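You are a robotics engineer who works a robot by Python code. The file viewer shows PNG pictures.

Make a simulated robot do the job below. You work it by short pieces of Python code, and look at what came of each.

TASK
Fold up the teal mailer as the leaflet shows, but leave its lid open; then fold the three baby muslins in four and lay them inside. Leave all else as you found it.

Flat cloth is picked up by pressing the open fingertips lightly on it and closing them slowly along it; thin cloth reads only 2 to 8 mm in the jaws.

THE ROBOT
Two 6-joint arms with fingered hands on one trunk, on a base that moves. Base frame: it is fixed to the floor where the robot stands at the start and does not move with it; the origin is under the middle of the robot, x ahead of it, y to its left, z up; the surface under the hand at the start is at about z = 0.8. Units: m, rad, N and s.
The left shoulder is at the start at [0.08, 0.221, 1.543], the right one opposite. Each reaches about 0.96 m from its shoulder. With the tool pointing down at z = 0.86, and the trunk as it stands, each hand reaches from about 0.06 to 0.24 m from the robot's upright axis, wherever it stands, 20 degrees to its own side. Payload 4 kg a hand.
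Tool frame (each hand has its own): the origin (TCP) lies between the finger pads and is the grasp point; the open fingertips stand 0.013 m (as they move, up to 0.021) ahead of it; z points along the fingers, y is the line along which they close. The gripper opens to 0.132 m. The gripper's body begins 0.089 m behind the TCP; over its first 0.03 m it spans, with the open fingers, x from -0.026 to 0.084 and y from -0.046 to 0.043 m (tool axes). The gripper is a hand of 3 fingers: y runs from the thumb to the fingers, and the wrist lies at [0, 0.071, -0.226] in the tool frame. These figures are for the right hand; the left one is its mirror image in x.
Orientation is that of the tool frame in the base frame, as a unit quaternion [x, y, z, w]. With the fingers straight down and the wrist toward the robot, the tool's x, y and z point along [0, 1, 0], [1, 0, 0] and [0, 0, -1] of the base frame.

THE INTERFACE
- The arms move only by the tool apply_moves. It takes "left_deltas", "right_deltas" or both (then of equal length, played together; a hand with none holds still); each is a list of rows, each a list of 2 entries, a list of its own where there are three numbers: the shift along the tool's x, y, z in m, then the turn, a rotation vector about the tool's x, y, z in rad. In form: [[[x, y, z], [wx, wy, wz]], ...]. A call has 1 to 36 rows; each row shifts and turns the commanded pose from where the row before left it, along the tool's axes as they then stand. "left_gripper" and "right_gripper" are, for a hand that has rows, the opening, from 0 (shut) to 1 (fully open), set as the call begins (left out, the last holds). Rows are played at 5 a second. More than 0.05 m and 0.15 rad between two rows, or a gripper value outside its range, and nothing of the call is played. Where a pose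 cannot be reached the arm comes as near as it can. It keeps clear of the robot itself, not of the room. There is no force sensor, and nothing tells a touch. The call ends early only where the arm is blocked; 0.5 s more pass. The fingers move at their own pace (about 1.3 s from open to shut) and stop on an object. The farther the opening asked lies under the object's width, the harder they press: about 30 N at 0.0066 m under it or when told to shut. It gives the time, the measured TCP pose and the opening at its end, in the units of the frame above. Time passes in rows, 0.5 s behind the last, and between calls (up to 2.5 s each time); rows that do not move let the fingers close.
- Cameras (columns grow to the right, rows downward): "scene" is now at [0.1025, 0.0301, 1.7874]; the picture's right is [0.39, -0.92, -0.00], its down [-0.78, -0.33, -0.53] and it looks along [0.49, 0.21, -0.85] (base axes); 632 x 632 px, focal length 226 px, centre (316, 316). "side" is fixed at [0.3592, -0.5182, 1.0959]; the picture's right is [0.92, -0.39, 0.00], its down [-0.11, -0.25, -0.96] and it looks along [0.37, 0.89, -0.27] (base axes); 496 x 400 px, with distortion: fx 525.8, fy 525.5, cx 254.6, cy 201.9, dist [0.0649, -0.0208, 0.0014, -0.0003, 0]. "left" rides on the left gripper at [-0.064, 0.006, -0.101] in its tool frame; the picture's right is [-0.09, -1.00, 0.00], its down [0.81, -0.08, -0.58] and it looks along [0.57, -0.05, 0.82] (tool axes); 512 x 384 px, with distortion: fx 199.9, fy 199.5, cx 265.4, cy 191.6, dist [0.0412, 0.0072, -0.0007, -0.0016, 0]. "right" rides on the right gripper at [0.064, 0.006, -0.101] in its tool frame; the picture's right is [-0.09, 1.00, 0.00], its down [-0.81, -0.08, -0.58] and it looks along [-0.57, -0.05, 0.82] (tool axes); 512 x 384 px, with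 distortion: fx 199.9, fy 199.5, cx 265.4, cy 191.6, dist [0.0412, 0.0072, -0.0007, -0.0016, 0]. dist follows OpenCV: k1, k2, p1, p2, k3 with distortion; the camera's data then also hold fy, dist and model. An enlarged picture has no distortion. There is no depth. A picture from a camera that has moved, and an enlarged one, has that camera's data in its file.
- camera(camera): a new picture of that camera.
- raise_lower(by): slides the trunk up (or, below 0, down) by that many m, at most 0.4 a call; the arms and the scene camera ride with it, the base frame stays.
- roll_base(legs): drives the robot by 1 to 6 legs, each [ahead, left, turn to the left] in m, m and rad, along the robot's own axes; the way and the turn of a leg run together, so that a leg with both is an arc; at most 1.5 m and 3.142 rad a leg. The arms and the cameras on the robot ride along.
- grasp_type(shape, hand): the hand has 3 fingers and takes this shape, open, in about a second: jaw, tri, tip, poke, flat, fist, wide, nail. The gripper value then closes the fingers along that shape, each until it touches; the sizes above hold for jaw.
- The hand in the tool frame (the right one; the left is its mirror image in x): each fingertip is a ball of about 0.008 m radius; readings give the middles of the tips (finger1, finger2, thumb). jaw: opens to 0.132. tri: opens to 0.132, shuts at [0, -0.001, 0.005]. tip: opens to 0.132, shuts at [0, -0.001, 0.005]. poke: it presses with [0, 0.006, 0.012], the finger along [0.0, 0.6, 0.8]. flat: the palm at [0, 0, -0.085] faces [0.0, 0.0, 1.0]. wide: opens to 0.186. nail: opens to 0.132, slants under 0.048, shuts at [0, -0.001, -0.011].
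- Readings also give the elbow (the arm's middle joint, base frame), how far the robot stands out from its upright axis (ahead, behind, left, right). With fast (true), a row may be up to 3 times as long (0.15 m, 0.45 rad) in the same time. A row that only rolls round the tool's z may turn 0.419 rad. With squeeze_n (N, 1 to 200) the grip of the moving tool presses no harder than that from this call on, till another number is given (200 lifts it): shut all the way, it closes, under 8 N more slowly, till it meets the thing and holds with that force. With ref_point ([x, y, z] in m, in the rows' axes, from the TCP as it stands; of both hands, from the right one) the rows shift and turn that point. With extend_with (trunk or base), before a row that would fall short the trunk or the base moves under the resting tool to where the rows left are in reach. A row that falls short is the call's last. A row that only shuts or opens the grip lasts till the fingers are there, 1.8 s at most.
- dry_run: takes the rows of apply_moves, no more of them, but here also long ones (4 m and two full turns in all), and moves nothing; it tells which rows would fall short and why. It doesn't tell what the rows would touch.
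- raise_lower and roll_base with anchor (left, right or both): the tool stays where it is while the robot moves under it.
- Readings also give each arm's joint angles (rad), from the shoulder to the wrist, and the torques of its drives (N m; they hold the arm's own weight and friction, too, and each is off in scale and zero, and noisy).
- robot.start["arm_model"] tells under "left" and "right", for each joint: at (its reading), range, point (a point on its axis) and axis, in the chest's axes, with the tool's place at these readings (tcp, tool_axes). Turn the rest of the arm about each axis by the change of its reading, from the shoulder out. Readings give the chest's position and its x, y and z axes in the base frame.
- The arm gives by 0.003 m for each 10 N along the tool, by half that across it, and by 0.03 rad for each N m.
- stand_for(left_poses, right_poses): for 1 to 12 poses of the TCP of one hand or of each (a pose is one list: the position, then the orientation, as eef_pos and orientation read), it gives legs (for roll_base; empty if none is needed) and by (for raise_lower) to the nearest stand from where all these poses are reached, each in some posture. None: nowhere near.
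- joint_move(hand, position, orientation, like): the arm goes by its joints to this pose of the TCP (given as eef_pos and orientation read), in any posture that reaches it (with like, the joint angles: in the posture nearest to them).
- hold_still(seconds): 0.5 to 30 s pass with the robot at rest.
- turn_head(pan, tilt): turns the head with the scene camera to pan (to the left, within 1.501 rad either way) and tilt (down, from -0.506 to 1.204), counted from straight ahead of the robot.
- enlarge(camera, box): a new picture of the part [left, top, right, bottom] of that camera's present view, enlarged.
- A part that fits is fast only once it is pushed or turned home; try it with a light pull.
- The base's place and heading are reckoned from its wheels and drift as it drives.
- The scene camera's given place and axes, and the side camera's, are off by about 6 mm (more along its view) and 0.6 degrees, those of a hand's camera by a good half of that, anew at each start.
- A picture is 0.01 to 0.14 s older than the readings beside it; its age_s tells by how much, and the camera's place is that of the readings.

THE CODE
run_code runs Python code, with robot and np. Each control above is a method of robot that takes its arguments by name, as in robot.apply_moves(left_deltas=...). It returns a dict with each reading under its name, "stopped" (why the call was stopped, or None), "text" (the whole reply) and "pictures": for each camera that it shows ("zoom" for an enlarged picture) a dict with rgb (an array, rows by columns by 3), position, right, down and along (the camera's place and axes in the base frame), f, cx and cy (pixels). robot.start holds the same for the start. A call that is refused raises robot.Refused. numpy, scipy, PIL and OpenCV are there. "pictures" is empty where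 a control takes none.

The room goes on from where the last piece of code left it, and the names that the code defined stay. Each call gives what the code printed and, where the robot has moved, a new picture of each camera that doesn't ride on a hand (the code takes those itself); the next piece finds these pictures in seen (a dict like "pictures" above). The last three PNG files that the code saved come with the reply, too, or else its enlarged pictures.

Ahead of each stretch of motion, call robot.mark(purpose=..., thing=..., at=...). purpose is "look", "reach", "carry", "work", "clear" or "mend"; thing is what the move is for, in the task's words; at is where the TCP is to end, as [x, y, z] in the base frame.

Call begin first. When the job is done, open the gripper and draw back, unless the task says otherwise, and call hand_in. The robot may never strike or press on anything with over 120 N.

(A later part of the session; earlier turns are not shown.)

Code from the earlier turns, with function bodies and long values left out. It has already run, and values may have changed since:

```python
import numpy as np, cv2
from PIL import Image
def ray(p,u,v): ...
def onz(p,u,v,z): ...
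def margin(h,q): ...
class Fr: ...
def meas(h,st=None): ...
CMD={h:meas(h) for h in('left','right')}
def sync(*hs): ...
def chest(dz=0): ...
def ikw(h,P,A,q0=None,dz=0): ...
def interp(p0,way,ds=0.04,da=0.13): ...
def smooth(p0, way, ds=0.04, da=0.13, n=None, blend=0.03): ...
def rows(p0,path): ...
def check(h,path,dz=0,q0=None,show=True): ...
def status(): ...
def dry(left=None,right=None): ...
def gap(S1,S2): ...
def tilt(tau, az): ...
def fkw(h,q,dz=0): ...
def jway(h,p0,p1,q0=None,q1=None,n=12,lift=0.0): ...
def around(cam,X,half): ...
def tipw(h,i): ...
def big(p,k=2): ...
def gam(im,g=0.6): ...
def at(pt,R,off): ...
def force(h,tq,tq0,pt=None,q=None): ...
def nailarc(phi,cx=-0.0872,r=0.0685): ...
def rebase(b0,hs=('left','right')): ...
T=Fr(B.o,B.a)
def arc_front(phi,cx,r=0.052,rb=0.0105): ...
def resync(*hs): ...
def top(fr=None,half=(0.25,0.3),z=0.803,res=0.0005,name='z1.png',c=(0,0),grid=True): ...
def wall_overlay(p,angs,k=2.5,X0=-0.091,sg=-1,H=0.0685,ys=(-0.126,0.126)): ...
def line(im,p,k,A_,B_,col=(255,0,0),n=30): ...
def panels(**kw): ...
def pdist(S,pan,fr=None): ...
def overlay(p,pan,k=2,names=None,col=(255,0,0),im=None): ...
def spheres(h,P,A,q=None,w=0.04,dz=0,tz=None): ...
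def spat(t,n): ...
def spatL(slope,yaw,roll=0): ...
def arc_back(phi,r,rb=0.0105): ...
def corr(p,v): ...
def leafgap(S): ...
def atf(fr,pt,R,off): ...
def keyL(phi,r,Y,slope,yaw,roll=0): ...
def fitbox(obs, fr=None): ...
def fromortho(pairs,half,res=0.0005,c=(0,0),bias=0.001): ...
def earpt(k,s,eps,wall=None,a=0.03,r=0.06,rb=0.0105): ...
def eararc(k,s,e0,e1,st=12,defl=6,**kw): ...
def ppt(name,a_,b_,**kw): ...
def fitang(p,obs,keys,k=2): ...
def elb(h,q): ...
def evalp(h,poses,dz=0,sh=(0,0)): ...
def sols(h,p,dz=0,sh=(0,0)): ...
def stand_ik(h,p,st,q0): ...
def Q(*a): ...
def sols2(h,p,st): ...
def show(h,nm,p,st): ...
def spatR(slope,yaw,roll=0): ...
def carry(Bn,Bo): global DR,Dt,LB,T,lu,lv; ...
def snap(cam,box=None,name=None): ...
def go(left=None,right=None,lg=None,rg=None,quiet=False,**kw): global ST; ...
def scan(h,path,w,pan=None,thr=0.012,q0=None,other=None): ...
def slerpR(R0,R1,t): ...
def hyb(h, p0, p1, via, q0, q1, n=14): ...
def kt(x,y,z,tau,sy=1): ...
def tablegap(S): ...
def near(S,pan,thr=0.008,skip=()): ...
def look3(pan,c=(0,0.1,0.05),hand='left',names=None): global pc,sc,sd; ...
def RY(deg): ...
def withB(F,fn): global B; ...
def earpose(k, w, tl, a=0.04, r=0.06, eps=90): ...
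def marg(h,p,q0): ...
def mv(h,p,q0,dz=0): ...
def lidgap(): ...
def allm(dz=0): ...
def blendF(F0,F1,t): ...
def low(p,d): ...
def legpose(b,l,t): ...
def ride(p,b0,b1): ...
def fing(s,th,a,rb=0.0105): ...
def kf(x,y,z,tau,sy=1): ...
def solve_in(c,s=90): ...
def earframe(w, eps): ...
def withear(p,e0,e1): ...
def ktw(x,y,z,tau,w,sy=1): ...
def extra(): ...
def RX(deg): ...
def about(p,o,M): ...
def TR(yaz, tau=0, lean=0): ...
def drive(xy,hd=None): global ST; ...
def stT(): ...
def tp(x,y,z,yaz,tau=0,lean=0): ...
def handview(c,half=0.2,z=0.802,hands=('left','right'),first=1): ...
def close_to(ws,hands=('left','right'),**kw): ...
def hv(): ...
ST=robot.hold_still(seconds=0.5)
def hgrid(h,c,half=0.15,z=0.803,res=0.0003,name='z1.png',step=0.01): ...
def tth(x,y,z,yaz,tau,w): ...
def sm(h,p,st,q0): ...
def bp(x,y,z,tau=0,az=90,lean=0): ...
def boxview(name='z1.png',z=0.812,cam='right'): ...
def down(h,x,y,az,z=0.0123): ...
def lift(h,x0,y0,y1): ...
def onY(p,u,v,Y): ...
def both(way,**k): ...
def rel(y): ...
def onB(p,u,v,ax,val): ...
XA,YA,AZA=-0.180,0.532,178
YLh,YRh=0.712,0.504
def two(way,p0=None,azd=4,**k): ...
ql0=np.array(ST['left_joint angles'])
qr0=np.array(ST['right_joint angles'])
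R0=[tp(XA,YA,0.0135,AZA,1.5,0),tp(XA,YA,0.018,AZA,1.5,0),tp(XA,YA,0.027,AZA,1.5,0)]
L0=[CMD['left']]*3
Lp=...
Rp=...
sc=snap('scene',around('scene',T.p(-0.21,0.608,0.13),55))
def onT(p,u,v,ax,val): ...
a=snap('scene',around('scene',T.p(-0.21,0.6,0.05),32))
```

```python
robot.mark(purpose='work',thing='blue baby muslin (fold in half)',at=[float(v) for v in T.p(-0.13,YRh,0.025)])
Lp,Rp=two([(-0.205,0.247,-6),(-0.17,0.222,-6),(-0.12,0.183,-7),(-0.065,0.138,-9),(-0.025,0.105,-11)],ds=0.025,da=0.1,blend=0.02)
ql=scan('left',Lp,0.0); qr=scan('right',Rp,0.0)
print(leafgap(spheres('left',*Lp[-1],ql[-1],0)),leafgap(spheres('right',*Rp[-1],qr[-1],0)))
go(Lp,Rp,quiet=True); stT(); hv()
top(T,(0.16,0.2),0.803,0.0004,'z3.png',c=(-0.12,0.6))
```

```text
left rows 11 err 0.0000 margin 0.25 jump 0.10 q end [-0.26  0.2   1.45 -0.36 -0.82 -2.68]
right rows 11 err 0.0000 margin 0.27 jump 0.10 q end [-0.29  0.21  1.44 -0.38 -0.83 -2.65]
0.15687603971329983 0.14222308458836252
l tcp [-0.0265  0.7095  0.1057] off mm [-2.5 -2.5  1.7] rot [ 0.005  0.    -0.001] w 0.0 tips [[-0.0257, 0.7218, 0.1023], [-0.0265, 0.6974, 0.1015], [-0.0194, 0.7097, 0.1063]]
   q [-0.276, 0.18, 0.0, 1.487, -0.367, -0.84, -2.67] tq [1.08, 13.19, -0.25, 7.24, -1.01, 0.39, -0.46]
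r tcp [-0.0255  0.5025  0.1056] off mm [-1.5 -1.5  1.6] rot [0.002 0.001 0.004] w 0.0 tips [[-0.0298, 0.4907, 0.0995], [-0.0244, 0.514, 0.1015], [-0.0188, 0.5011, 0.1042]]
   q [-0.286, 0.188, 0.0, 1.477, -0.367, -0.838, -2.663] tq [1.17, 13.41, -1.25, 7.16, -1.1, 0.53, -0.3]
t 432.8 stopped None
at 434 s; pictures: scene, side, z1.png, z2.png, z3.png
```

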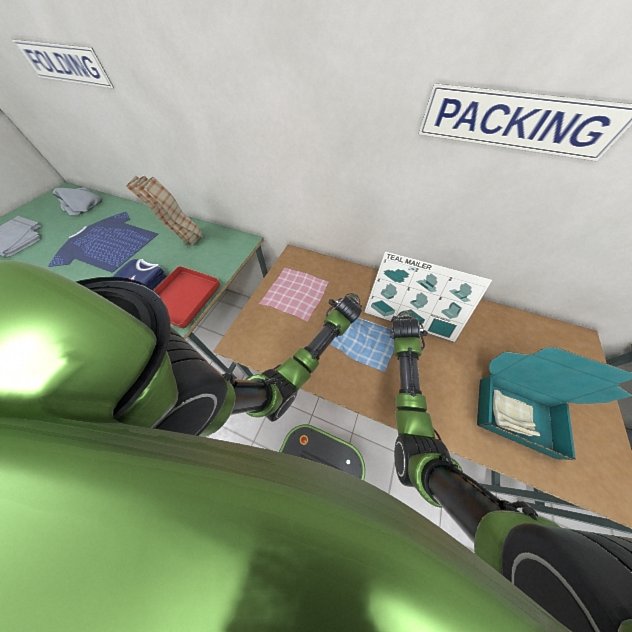

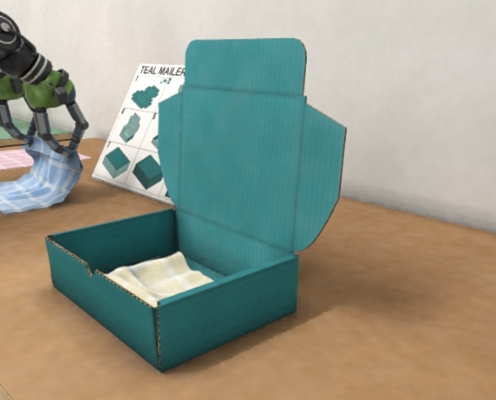

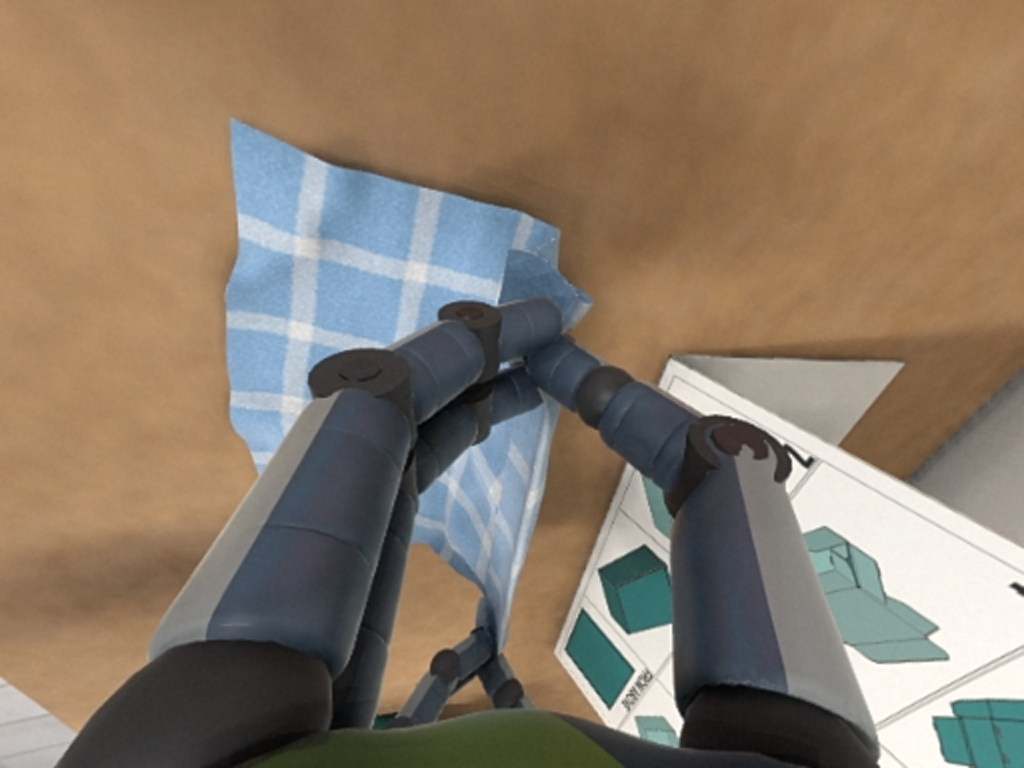

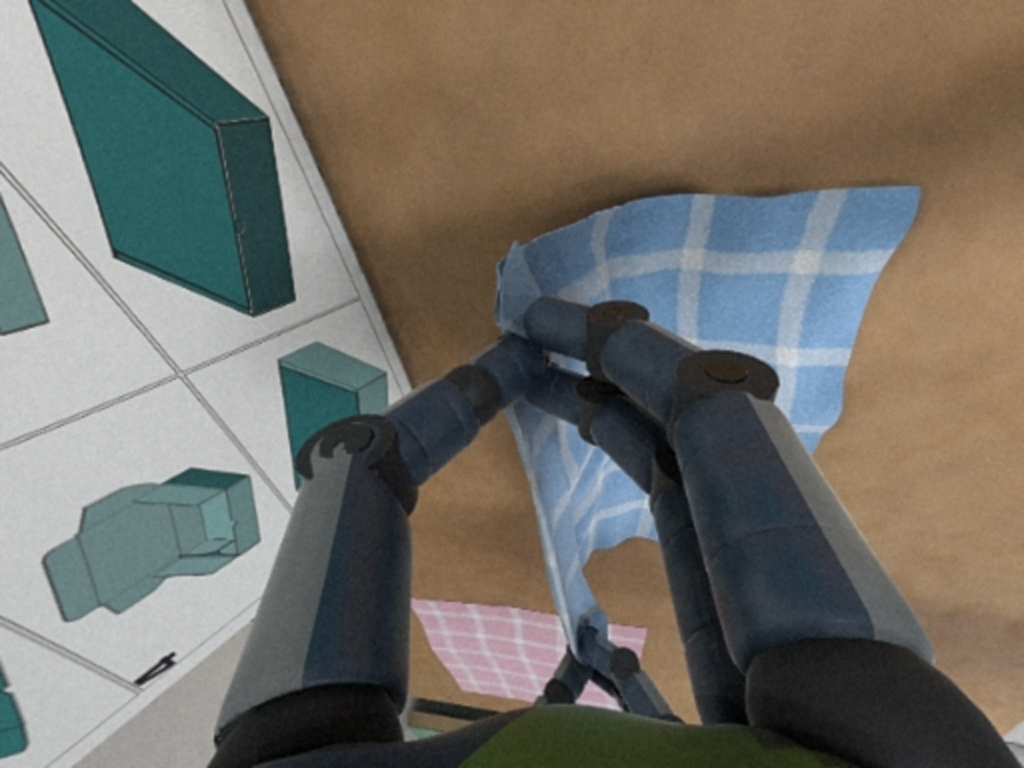

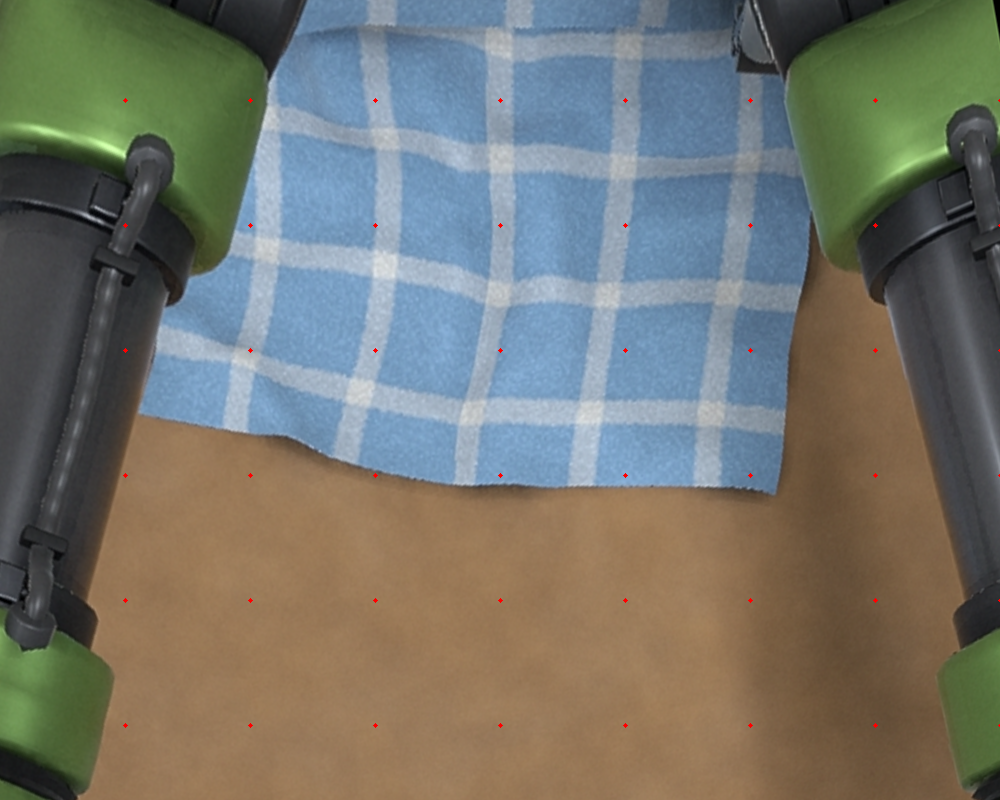

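```python
pl=snap('left'); pr=snap('right')
cl=T.inv(onz(pl,232/2,118/2,0.802)); cr=T.inv(onz(pr,920/2,187/2,0.802)); print(cl.round(3),cr.round(3),np.linalg.norm(cl-cr))
print(T.inv(onz(pl,306/2,247/2,0.802)).round(3),T.inv(onz(pr,805/2,263/2,0.802)).round(3))
a=snap('side',[0,120,110,220]); Image.fromarray(big(a,2)).save('z1.png')
```

```text
[-0.126  0.748  0.002] [-0.162  0.493  0.002] 0.25799815748783844
[-0.109  0.703  0.002] [-0.13   0.519  0.002]
at 436 s; pictures: z1.png
```

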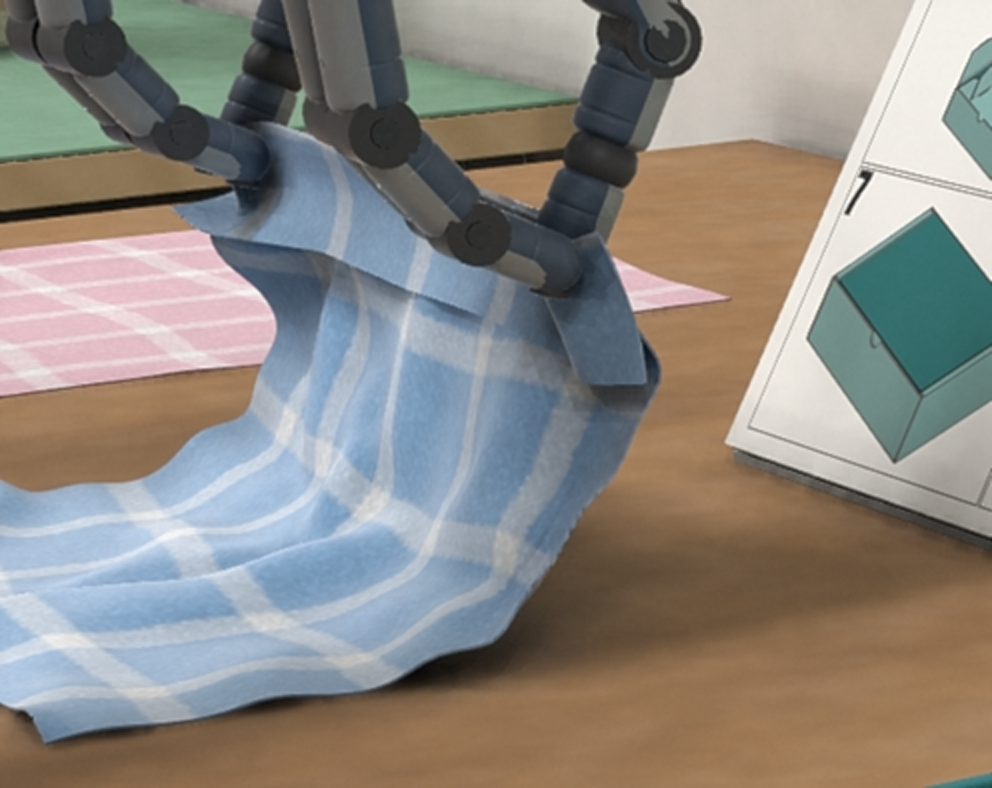

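```python
FL=(-0.092,0.716,187); FR=(-0.124,0.513,172)
prof=[(0.04,0.10,-3,0.35),(0.0,0.08,7,0.7),(-0.024,0.052,15,1),(-0.022,0.04,15,1),(-0.011,0.029,12,1),(0.0,0.022,9,1)]
def fin(h,F,y0,az0):
    return [tp(F[0]+dx,y0+(F[1]-y0)*k,z,az0+(F[2]-az0)*k,t,0) for dx,z,t,k in prof]
Lp=smooth(CMD['left'],fin('left',FL,YLh,184),0.018,0.08,n=12,blend=0.008); Rp=smooth(CMD['right'],fin('right',FR,YRh,176),0.018,0.08,n=12,blend=0.008)
print(len(Lp),len(Rp),[round(float(np.linalg.norm(a[0]-b[0])),3) for a,b in zip(Lp,Rp)])
ql=scan('left',Lp,0.0,thr=0.008); qr=scan('right',Rp,0.0,thr=0.008)
assert len(Lp)==len(Rp) and min(margin('left',q) for q in ql)>0.08
go(Lp,Rp,quiet=True); stT(); hv()
a=snap('side',[0,140,90,220]); Image.fromarray(big(a,2)).save('z3.png')
```

```text
12 12 [0.208, 0.208, 0.208, 0.208, 0.207, 0.207, 0.206, 0.206, 0.206, 0.206, 0.206, 0.206]
left rows 12 err 0.0000 margin 0.26 jump 0.08 q end [-0.24  0.24  1.23 -0.22 -0.97 -2.7 ]
11 [0.021 0.72  0.021]  table:6(#0)   
right rows 12 err 0.0000 margin 0.34 jump 0.08 q end [-0.32  0.17  1.32 -0.27 -1.02 -2.6 ]
11 [-0.005  0.516  0.021]  table:6(#0)   
l tcp [-0.0931  0.7141  0.0218] off mm [-2.1 -1.9  0.8] rot [ 0.005  0.001 -0.001] w 0.0 tips [[-0.0952, 0.7256, 0.0179], [-0.0939, 0.7018, 0.0181], [-0.0857, 0.7151, 0.0193]]
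   q [-0.253, 0.225, 0.0, 1.257, -0.234, -0.986, -2.688] tq [0.35, 13.53, -0.19, 6.94, -0.7, 0.41, -0.25]
r tcp [-0.1235  0.5116  0.0217] off mm [-0.5 -1.4  0.7] rot [ 0.002  0.001 -0.003] w 0.0 tips [[-0.1292, 0.5006, 0.0163], [-0.1223, 0.5238, 0.0175], [-0.1178, 0.5099, 0.018]]
   q [-0.314, 0.155, 0.0, 1.347, -0.267, -1.023, -2.604] tq [-0.14, 11.77, -1.17, 6.49, -0.72, 0.21, -0.21]
t 441.9 stopped None
at 442 s; pictures: scene, side, z1.png, z2.png, z3.png
```

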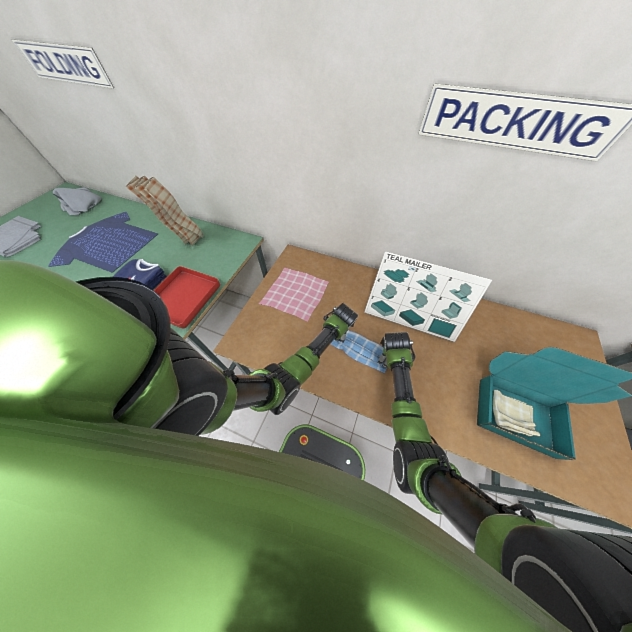

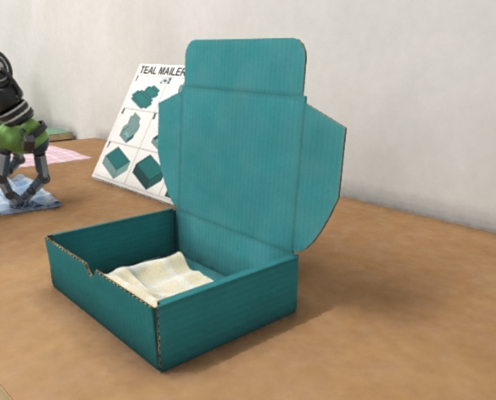

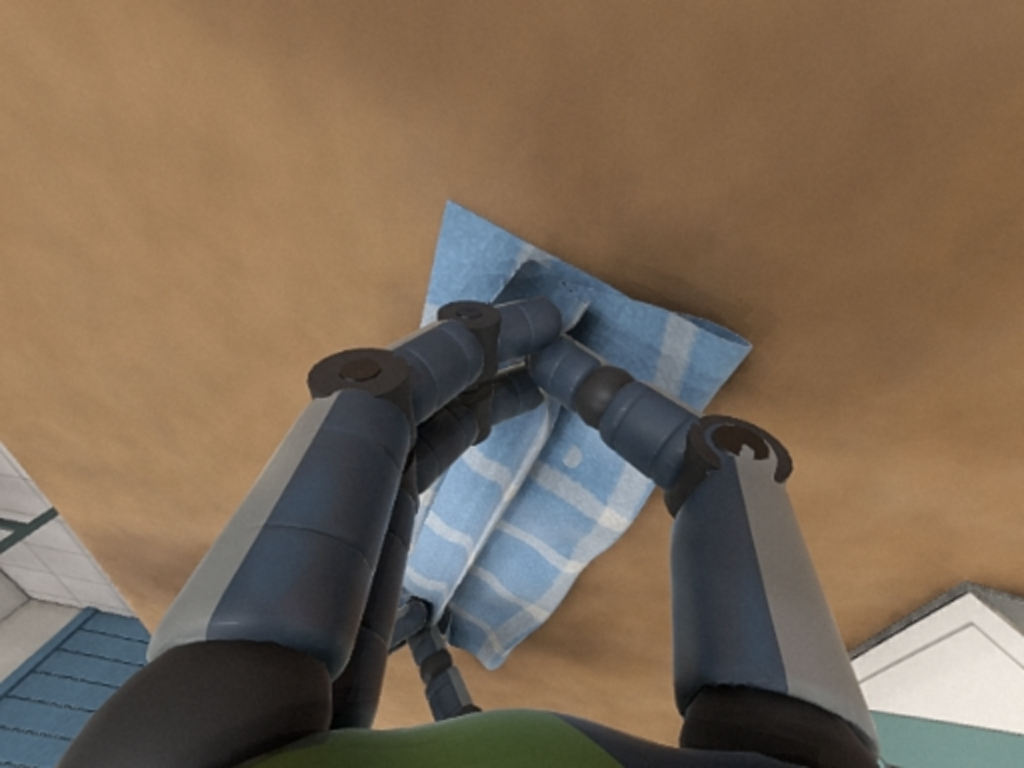

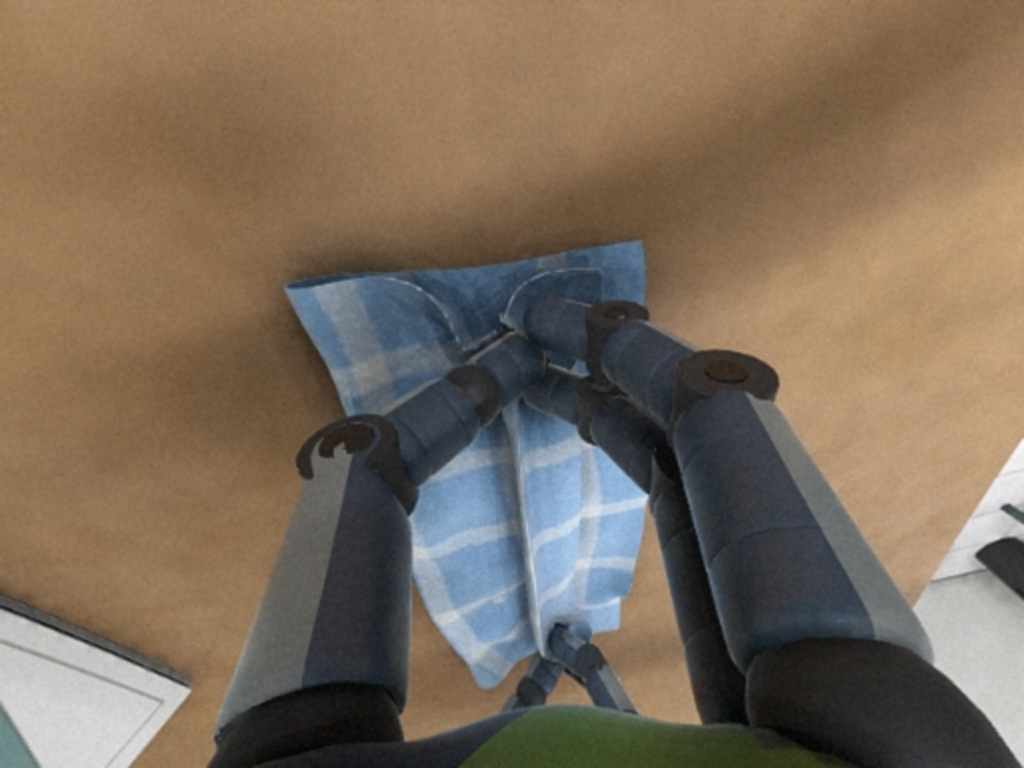

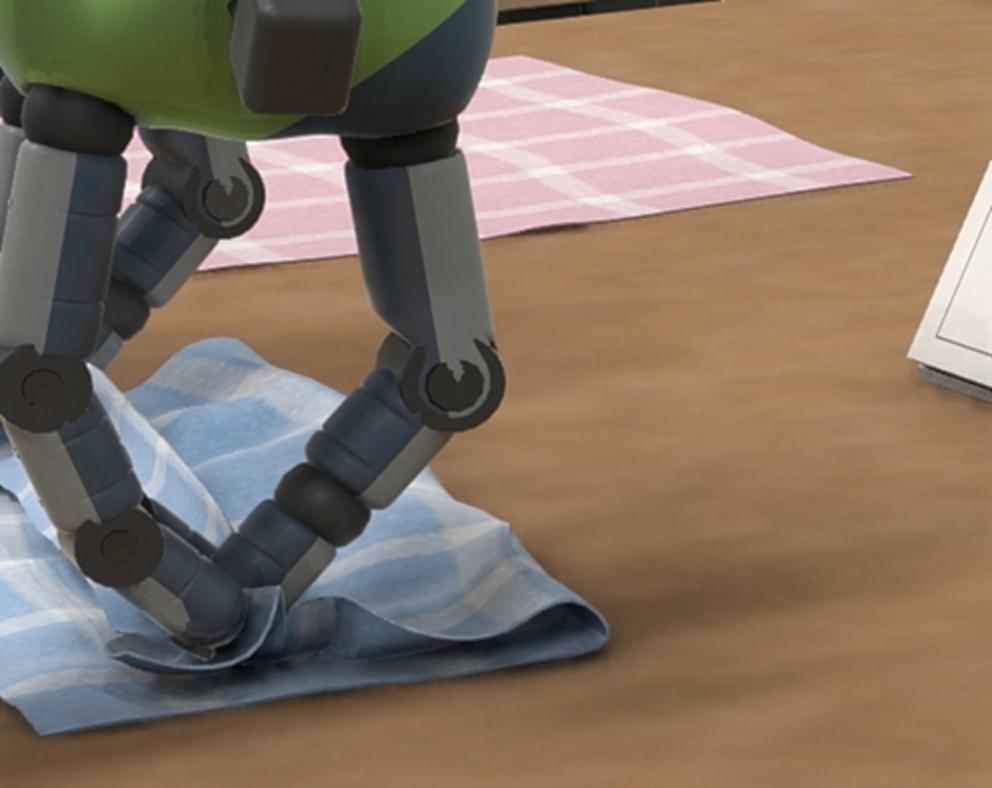

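```python
pl=snap('left'); pr=snap('right')
for nm,p_,u,v,z in[('L low',pl,448,200,0.002),('L top',pl,530,260,0.008),('L fold',pl,752,346,0.006),('R low',pr,641,241,0.002),('R top',pr,602,269,0.01),('R fold',pr,286,288,0.006)]:
    print(nm,T.inv(onz(p_,u/2,v/2,0.8+z)).round(3))
top(T,(0.12,0.17),0.803,0.00035,'z1.png',c=(-0.10,0.615))
```

```text
L low [-0.128  0.749  0.002]
L top [-0.101  0.74   0.008]
L fold [-0.03   0.731  0.006]
R low [-0.167  0.492  0.002]
R top [-0.151  0.494  0.01 ]
R fold [-0.065  0.476  0.006]
at 442 s; pictures: z1.png
```

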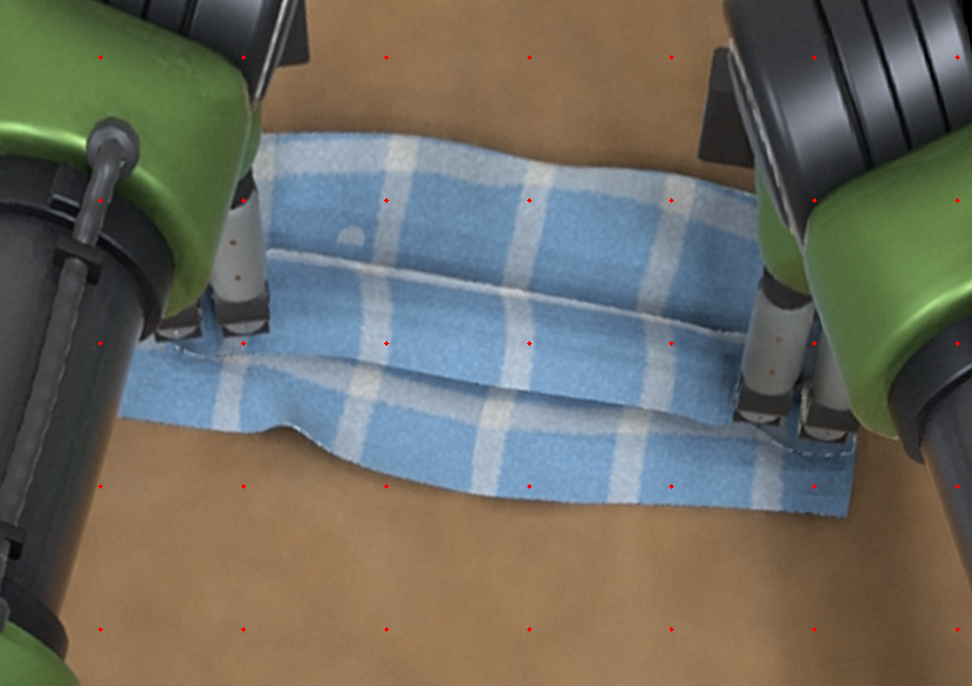

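```python
FL=(-0.119,0.720,187); FR=(-0.145,0.514,172)
def hop(F,x0): return [tp(x,F[1],z,F[2],t,0) for x,z,t in[(x0-0.003,0.03,10),((x0+F[0])/2,0.042,13),(F[0]-0.006,0.045,15),(F[0]-0.015,0.042,15),(F[0]-0.014,0.034,14),(F[0]-0.007,0.026,11),(F[0],0.021,8)]]
Lp=hop(FL,-0.092); Rp=hop(FR,-0.124); scan('left',Lp,0,thr=0.004); scan('right',Rp,0,thr=0.004)
go(Lp,Rp,quiet=True); stT(); hv()
top(T,(0.12,0.17),0.803,0.00035,'z3.png',c=(-0.10,0.615))
```

```text
left rows 7 err 0.0000 margin 0.25 jump 0.09 q end [-0.25  0.15  1.34 -0.24 -0.98 -2.69]
right rows 7 err 0.0000 margin 0.35 jump 0.08 q end [-0.34  0.1   1.4  -0.29 -1.02 -2.57]
l tcp [-0.1206  0.7178  0.0211] off mm [-2.6 -2.2  1.1] rot [ 0.001  0.004 -0.006] w 0.0 tips [[-0.1225, 0.7293, 0.0172], [-0.1213, 0.7056, 0.0175], [-0.1131, 0.7188, 0.0187]]
   q [-0.262, 0.134, 0.0, 1.37, -0.237, -0.995, -2.684] tq [1.17, 12.62, -0.05, 6.45, -0.9, 0.28, -0.46]
r tcp [-0.1451  0.513   0.0204] off mm [-1.1 -1.   0.4] rot [ 0.007 -0.002  0.003] w 0.0 tips [[-0.1507, 0.502, 0.0148], [-0.1438, 0.5251, 0.0163], [-0.1393, 0.5113, 0.0168]]
   q [-0.335, 0.087, 0.0, 1.426, -0.281, -1.018, -2.583] tq [0.87, 10.6, -1.28, 6.9, -0.92, 0.06, -0.39]
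t 444.1 stopped None
at 445 s; pictures: scene, side, z1.png, z2.png, z3.png
```

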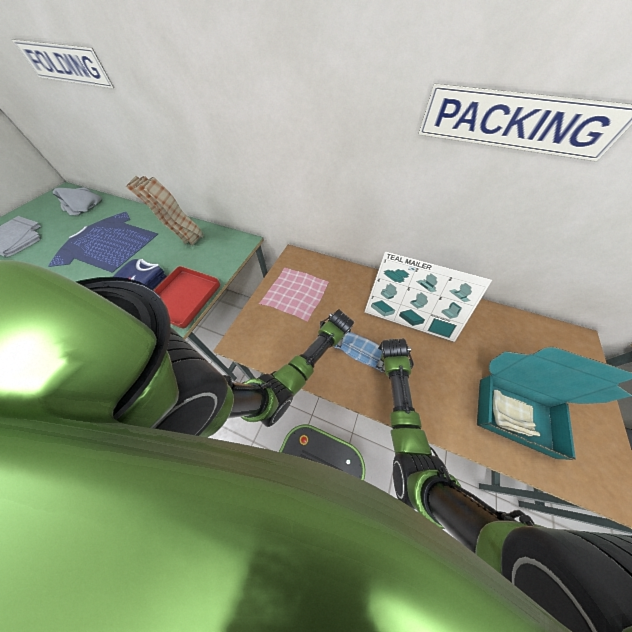

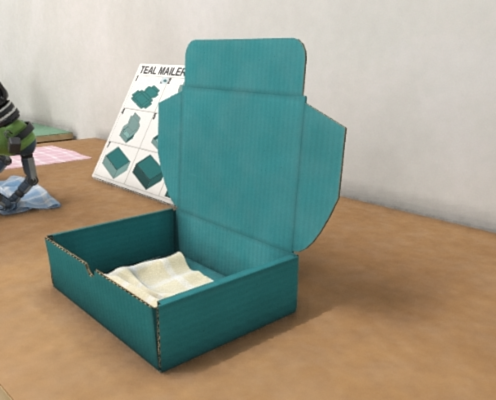

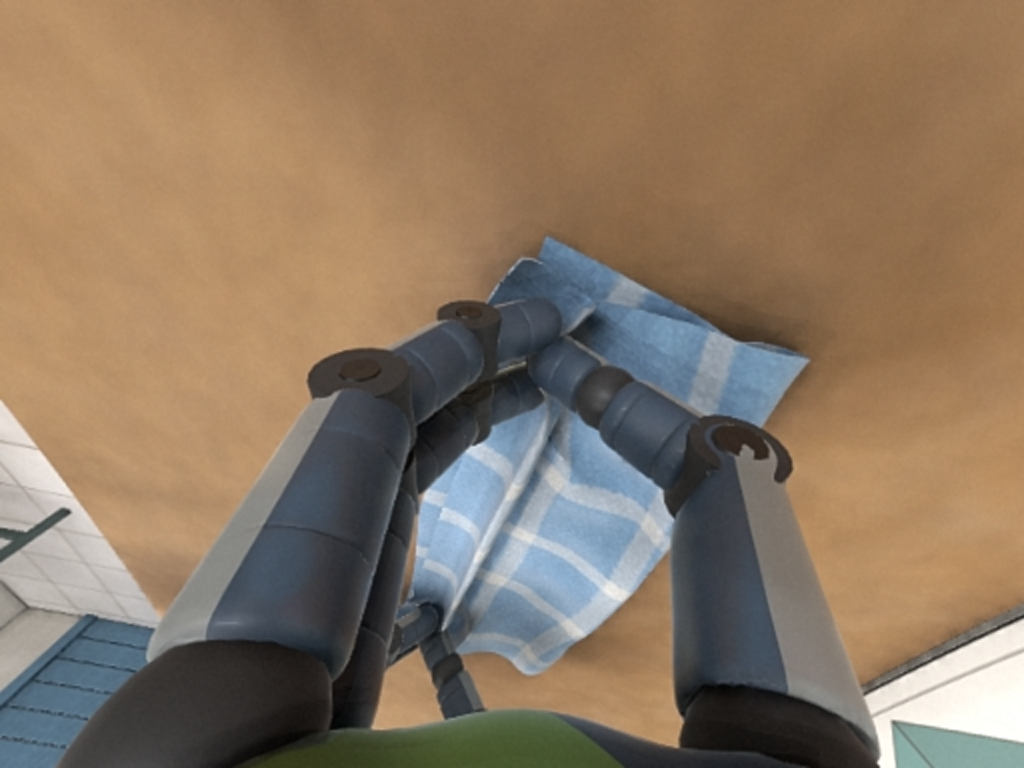

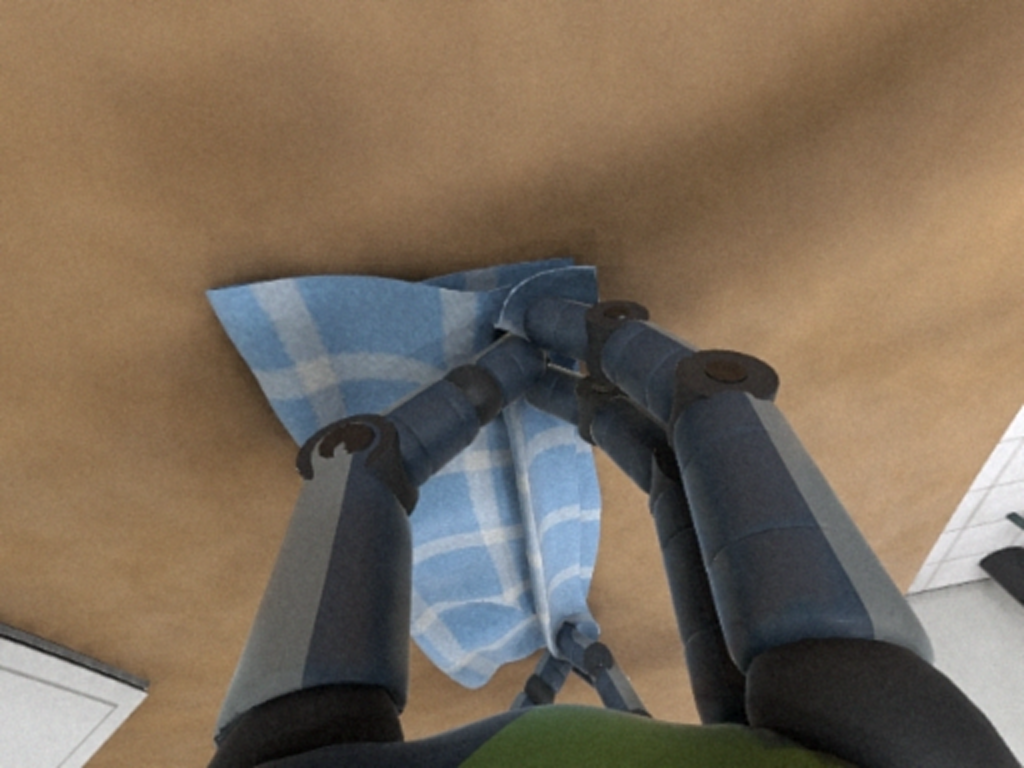

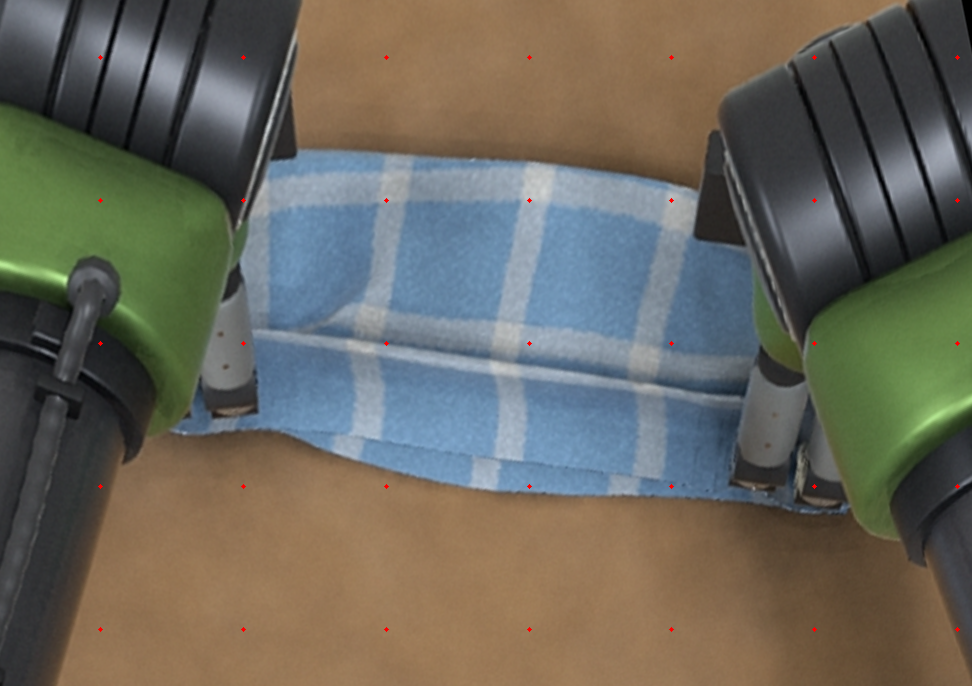

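```python
robot.mark(purpose='clear',thing='blue baby muslin',at=[float(v) for v in T.p(-0.15,0.514,0.07)])
def rel2(F): return [tp(F[0]+dx,F[1],z,F[2],t,0) for dx,z,t in[(-0.001,0.020,6),(-0.002,0.0195,4),(-0.003,0.0195,3),(-0.004,0.021,2),(-0.004,0.028,2),(-0.004,0.045,2),(-0.006,0.065,1)]]
go(rel2(FL),rel2(FR),lg=0.035/0.132,rg=0.045/0.132,quiet=True); stT(); hv()
top(T,(0.12,0.17),0.803,0.00035,'z3.png',c=(-0.10,0.615))
```

```text
l tcp [-0.1262  0.7184  0.0643] off mm [-2.2 -1.6  0.3] rot [ 0.006  0.001 -0.001] w 0.0353 tips [[-0.1539, 0.7272, 0.0603], [-0.1505, 0.7036, 0.0593], [-0.0996, 0.7215, 0.06]]
   q [-0.295, 0.037, 0.0, 1.595, -0.312, -1.018, -2.644] tq [-1.03, 11.42, 0.26, 7.53, -0.23, 0.31, -0.22]
r tcp [-0.1514  0.512   0.0636] off mm [-1.4 -2.  -0.4] rot [-0.001 -0.    -0.003] w 0.0459 tips [[-0.1838, 0.5045, 0.0592], [-0.1806, 0.528, 0.0591], [-0.12, 0.5077, 0.0594]]
   q [-0.375, -0.003, 0.0, 1.639, -0.367, -1.051, -2.539] tq [-0.13, 10.71, -1.28, 7.36, -0.29, 0.31, -0.13]
t 446.5 stopped None
at 447 s; pictures: scene, side, z1.png, z2.png, z3.png
```

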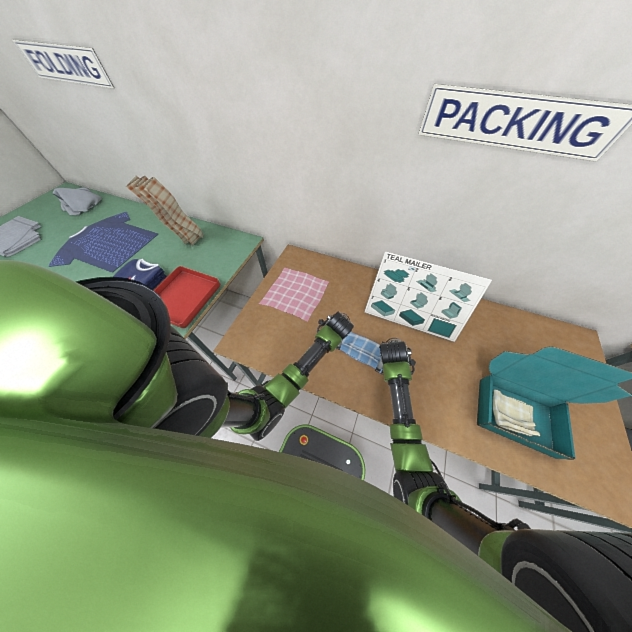

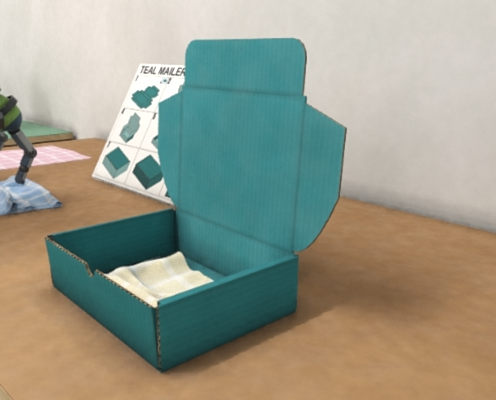

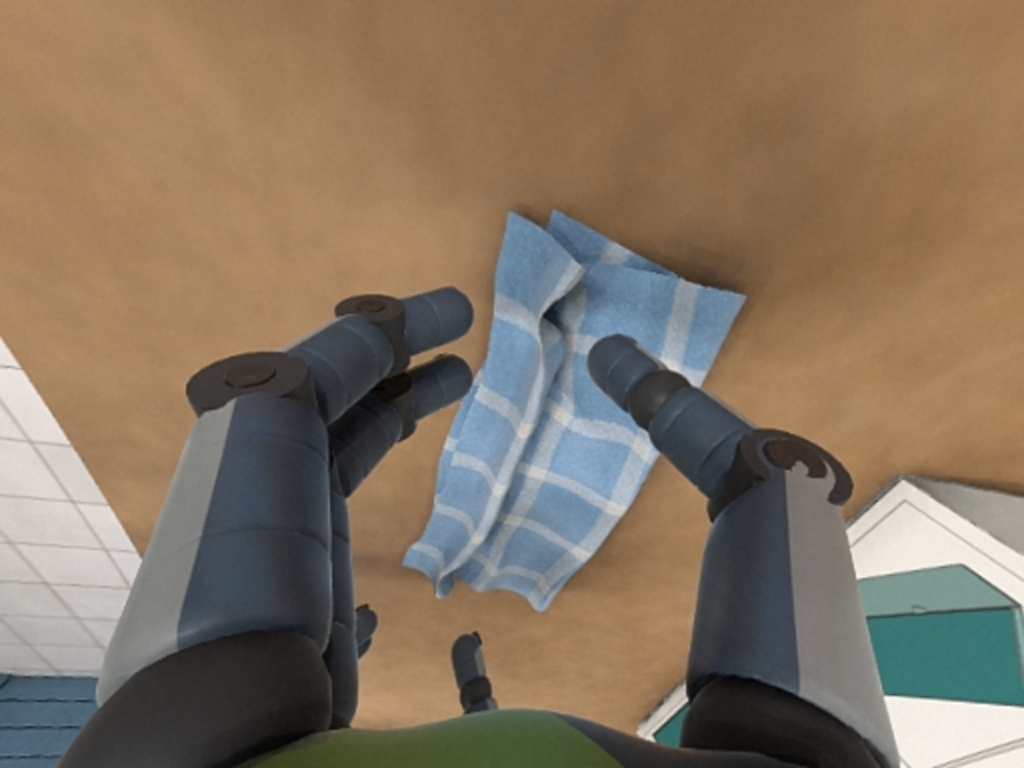

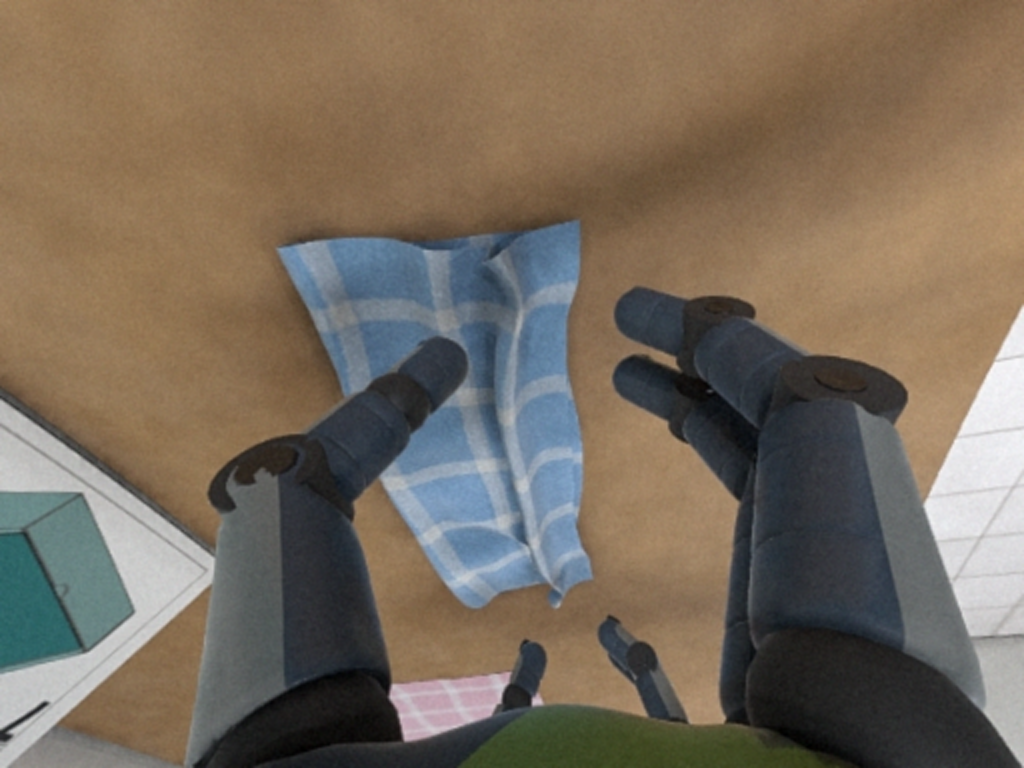

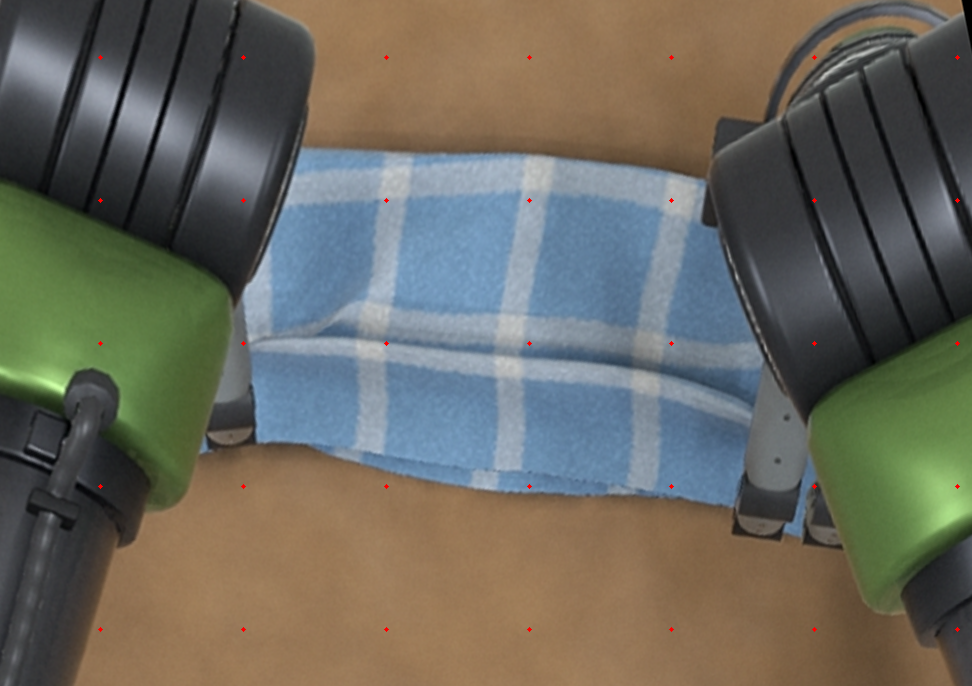

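```python
Lw=[tp(-0.14,0.78,0.1,195,0,0),tp(-0.16,0.85,0.12,203,0,0)]
Rw=[tp(-0.13,0.555,0.075,130,1,0),tp(-0.097,0.615,0.055,84,1.2,0)]
Rp=smooth(CMD['right'],Rw,0.04,0.13); Lp=smooth(CMD['left'],Lw,0.04,0.13,n=len(Rp)-5); Lp=Lp+[Lp[-1]]*(len(Rp)-len(Lp))
ql=check('left',Lp); SL=[spheres('left',P,A,q,0.035) for (P,A),q in zip(Lp,ql)]
qr=scan('right',Rp,0.058,other=SL)
print(min(gap(spheres('right',P,A,q,0.058),S) for (P,A),q,S in zip(Rp,qr,SL)))
print([round(float(margin('right',q)),2) for q in qr])
print(marg('right',tp(-0.097,0.615,0.011,84,1.2,0),qr[-1]))
dry(Lp,Rp)
```

```text
left rows 13 err 0.0000 margin 0.29 jump 0.06 q end [-0.   -0.08  1.87 -0.28 -1.15 -2.71]
right rows 13 err 0.0000 margin 0.25 jump 0.16 q end [-0.55  0.61  0.72 -0.53 -1.76 -0.9 ]
0.06790882397312073
[0.55, 0.71, 0.78, 0.7, 0.62, 0.54, 0.47, 0.41, 0.35, 0.3, 0.27, 0.25, 0.25]
0.23!/0.33
every row is in reach
left fingertips at the last pose, as now bent (base frame): [[0.153, 0.862, 0.915], [0.169, 0.845, 0.915], [0.2, 0.89, 0.917]]
right fingertips at the last pose, as now bent (base frame): [[0.303, 0.701, 0.85], [0.326, 0.707, 0.85], [0.33, 0.643, 0.849]]
at 447 s; pictures: scene, side
```

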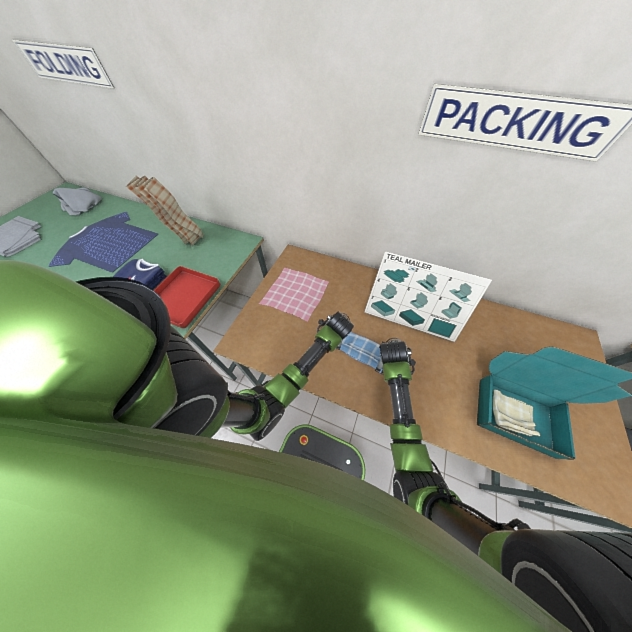

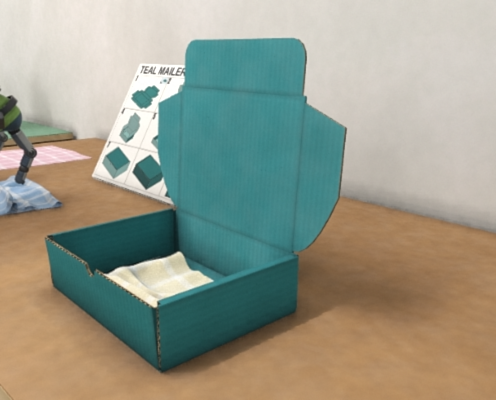

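```python
qg=qr[-1]
for dx in(0.04,0.06,0.08):
    print(dx,[sm('right',tp(-0.097,0.615,z,az,t,0),(dx,0,0,0),qg) for z,az,t in((0.011,84,1.2),(0.055,84,1.2),(0.10,102,10),(0.16,119,8))],
      [sm('right',bp(0,y,z,t),(dx,0,0,0),np.array([0.69,0.55,0,1.3,-0.54,-1.4,-2.26])) for y,z,t in((-0.056,0.22,0),(-0.08,0.16,0),(0.045,0.05,-5),(0.22,0.24,0))])
Image.fromarray(big(snap('right'),2)).save('z1.png')
print(ST['text'][-900:])
```

```text
0.04 ['0.30(q4 0.72)', '0.14(q4 0.96)', '0.20(q4 1.31)', '0.18(q4 1.50)'] ['0.59(q4 1.40)', '0.74(q4 1.18)', '0.86(q4 1.21)', '0.15(q4 1.92)']
0.06 ['0.24(q4 0.84)', '0.10(q4 1.06)', '0.17(q4 1.38)', '0.15(q4 1.57)'] ['0.58(q4 1.47)', '0.70(q4 1.26)', '0.86(q4 1.28)', '0.14(q4 1.98)']
0.08 ['0.20(q4 0.95)', '0.06(q4 1.14)', '0.14(q4 1.45)', '0.13(q4 1.63)'] ['0.57(q4 1.53)', '0.67(q4 1.32)', '0.86(q4 1.35)', '0.14(q4 2.04)']
03, 11.42, 0.26, 7.53, -0.23, 0.31, -0.22]
left_elbow: [-0.145, 0.708, 1.109]
right_eef_pos: [0.3065, 0.5601, 0.8636]
right_orientation: [0.779, -0.627, -0.005, 0.007]
right_grip_width: 0.0459
right_shape: jaw
right_fingertips: [[0.012, 0.0309, 0.0049], [-0.0117, 0.031, 0.005], [-0.0002, -0.0318, 0.0037]]
right_joint angles: [-0.375, -0.003, 0.0, 1.639, -0.367, -1.051, -2.539]
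right_joint torques: [-0.13, 10.71, -1.28, 7.36, -0.29, 0.31, -0.13]
right_elbow: [-0.016, 0.315, 1.107]
left joints allow a turn about the tool's z of: [0.175, -1.745]
right joints allow a turn about the tool's z of: [1.745, -0.349]
trunk travel left (down, up): [-0.735, 0.105]
robot x, y, heading: [-0.1935, 0.4712, 0.355]
stands out: [0.6, 0.29, 0.31, 0.31]
chest position: [-0.1928, 0.471, 1.4821]
chest axes: [[0.9372, 0.3489, -0.0016], [-0.3489, 0.9372, 0.0], [0.0015, 0.0006, 1.0]]
head pan, tilt: [0.403, 1.004]
at 447 s; pictures: z1.png
```

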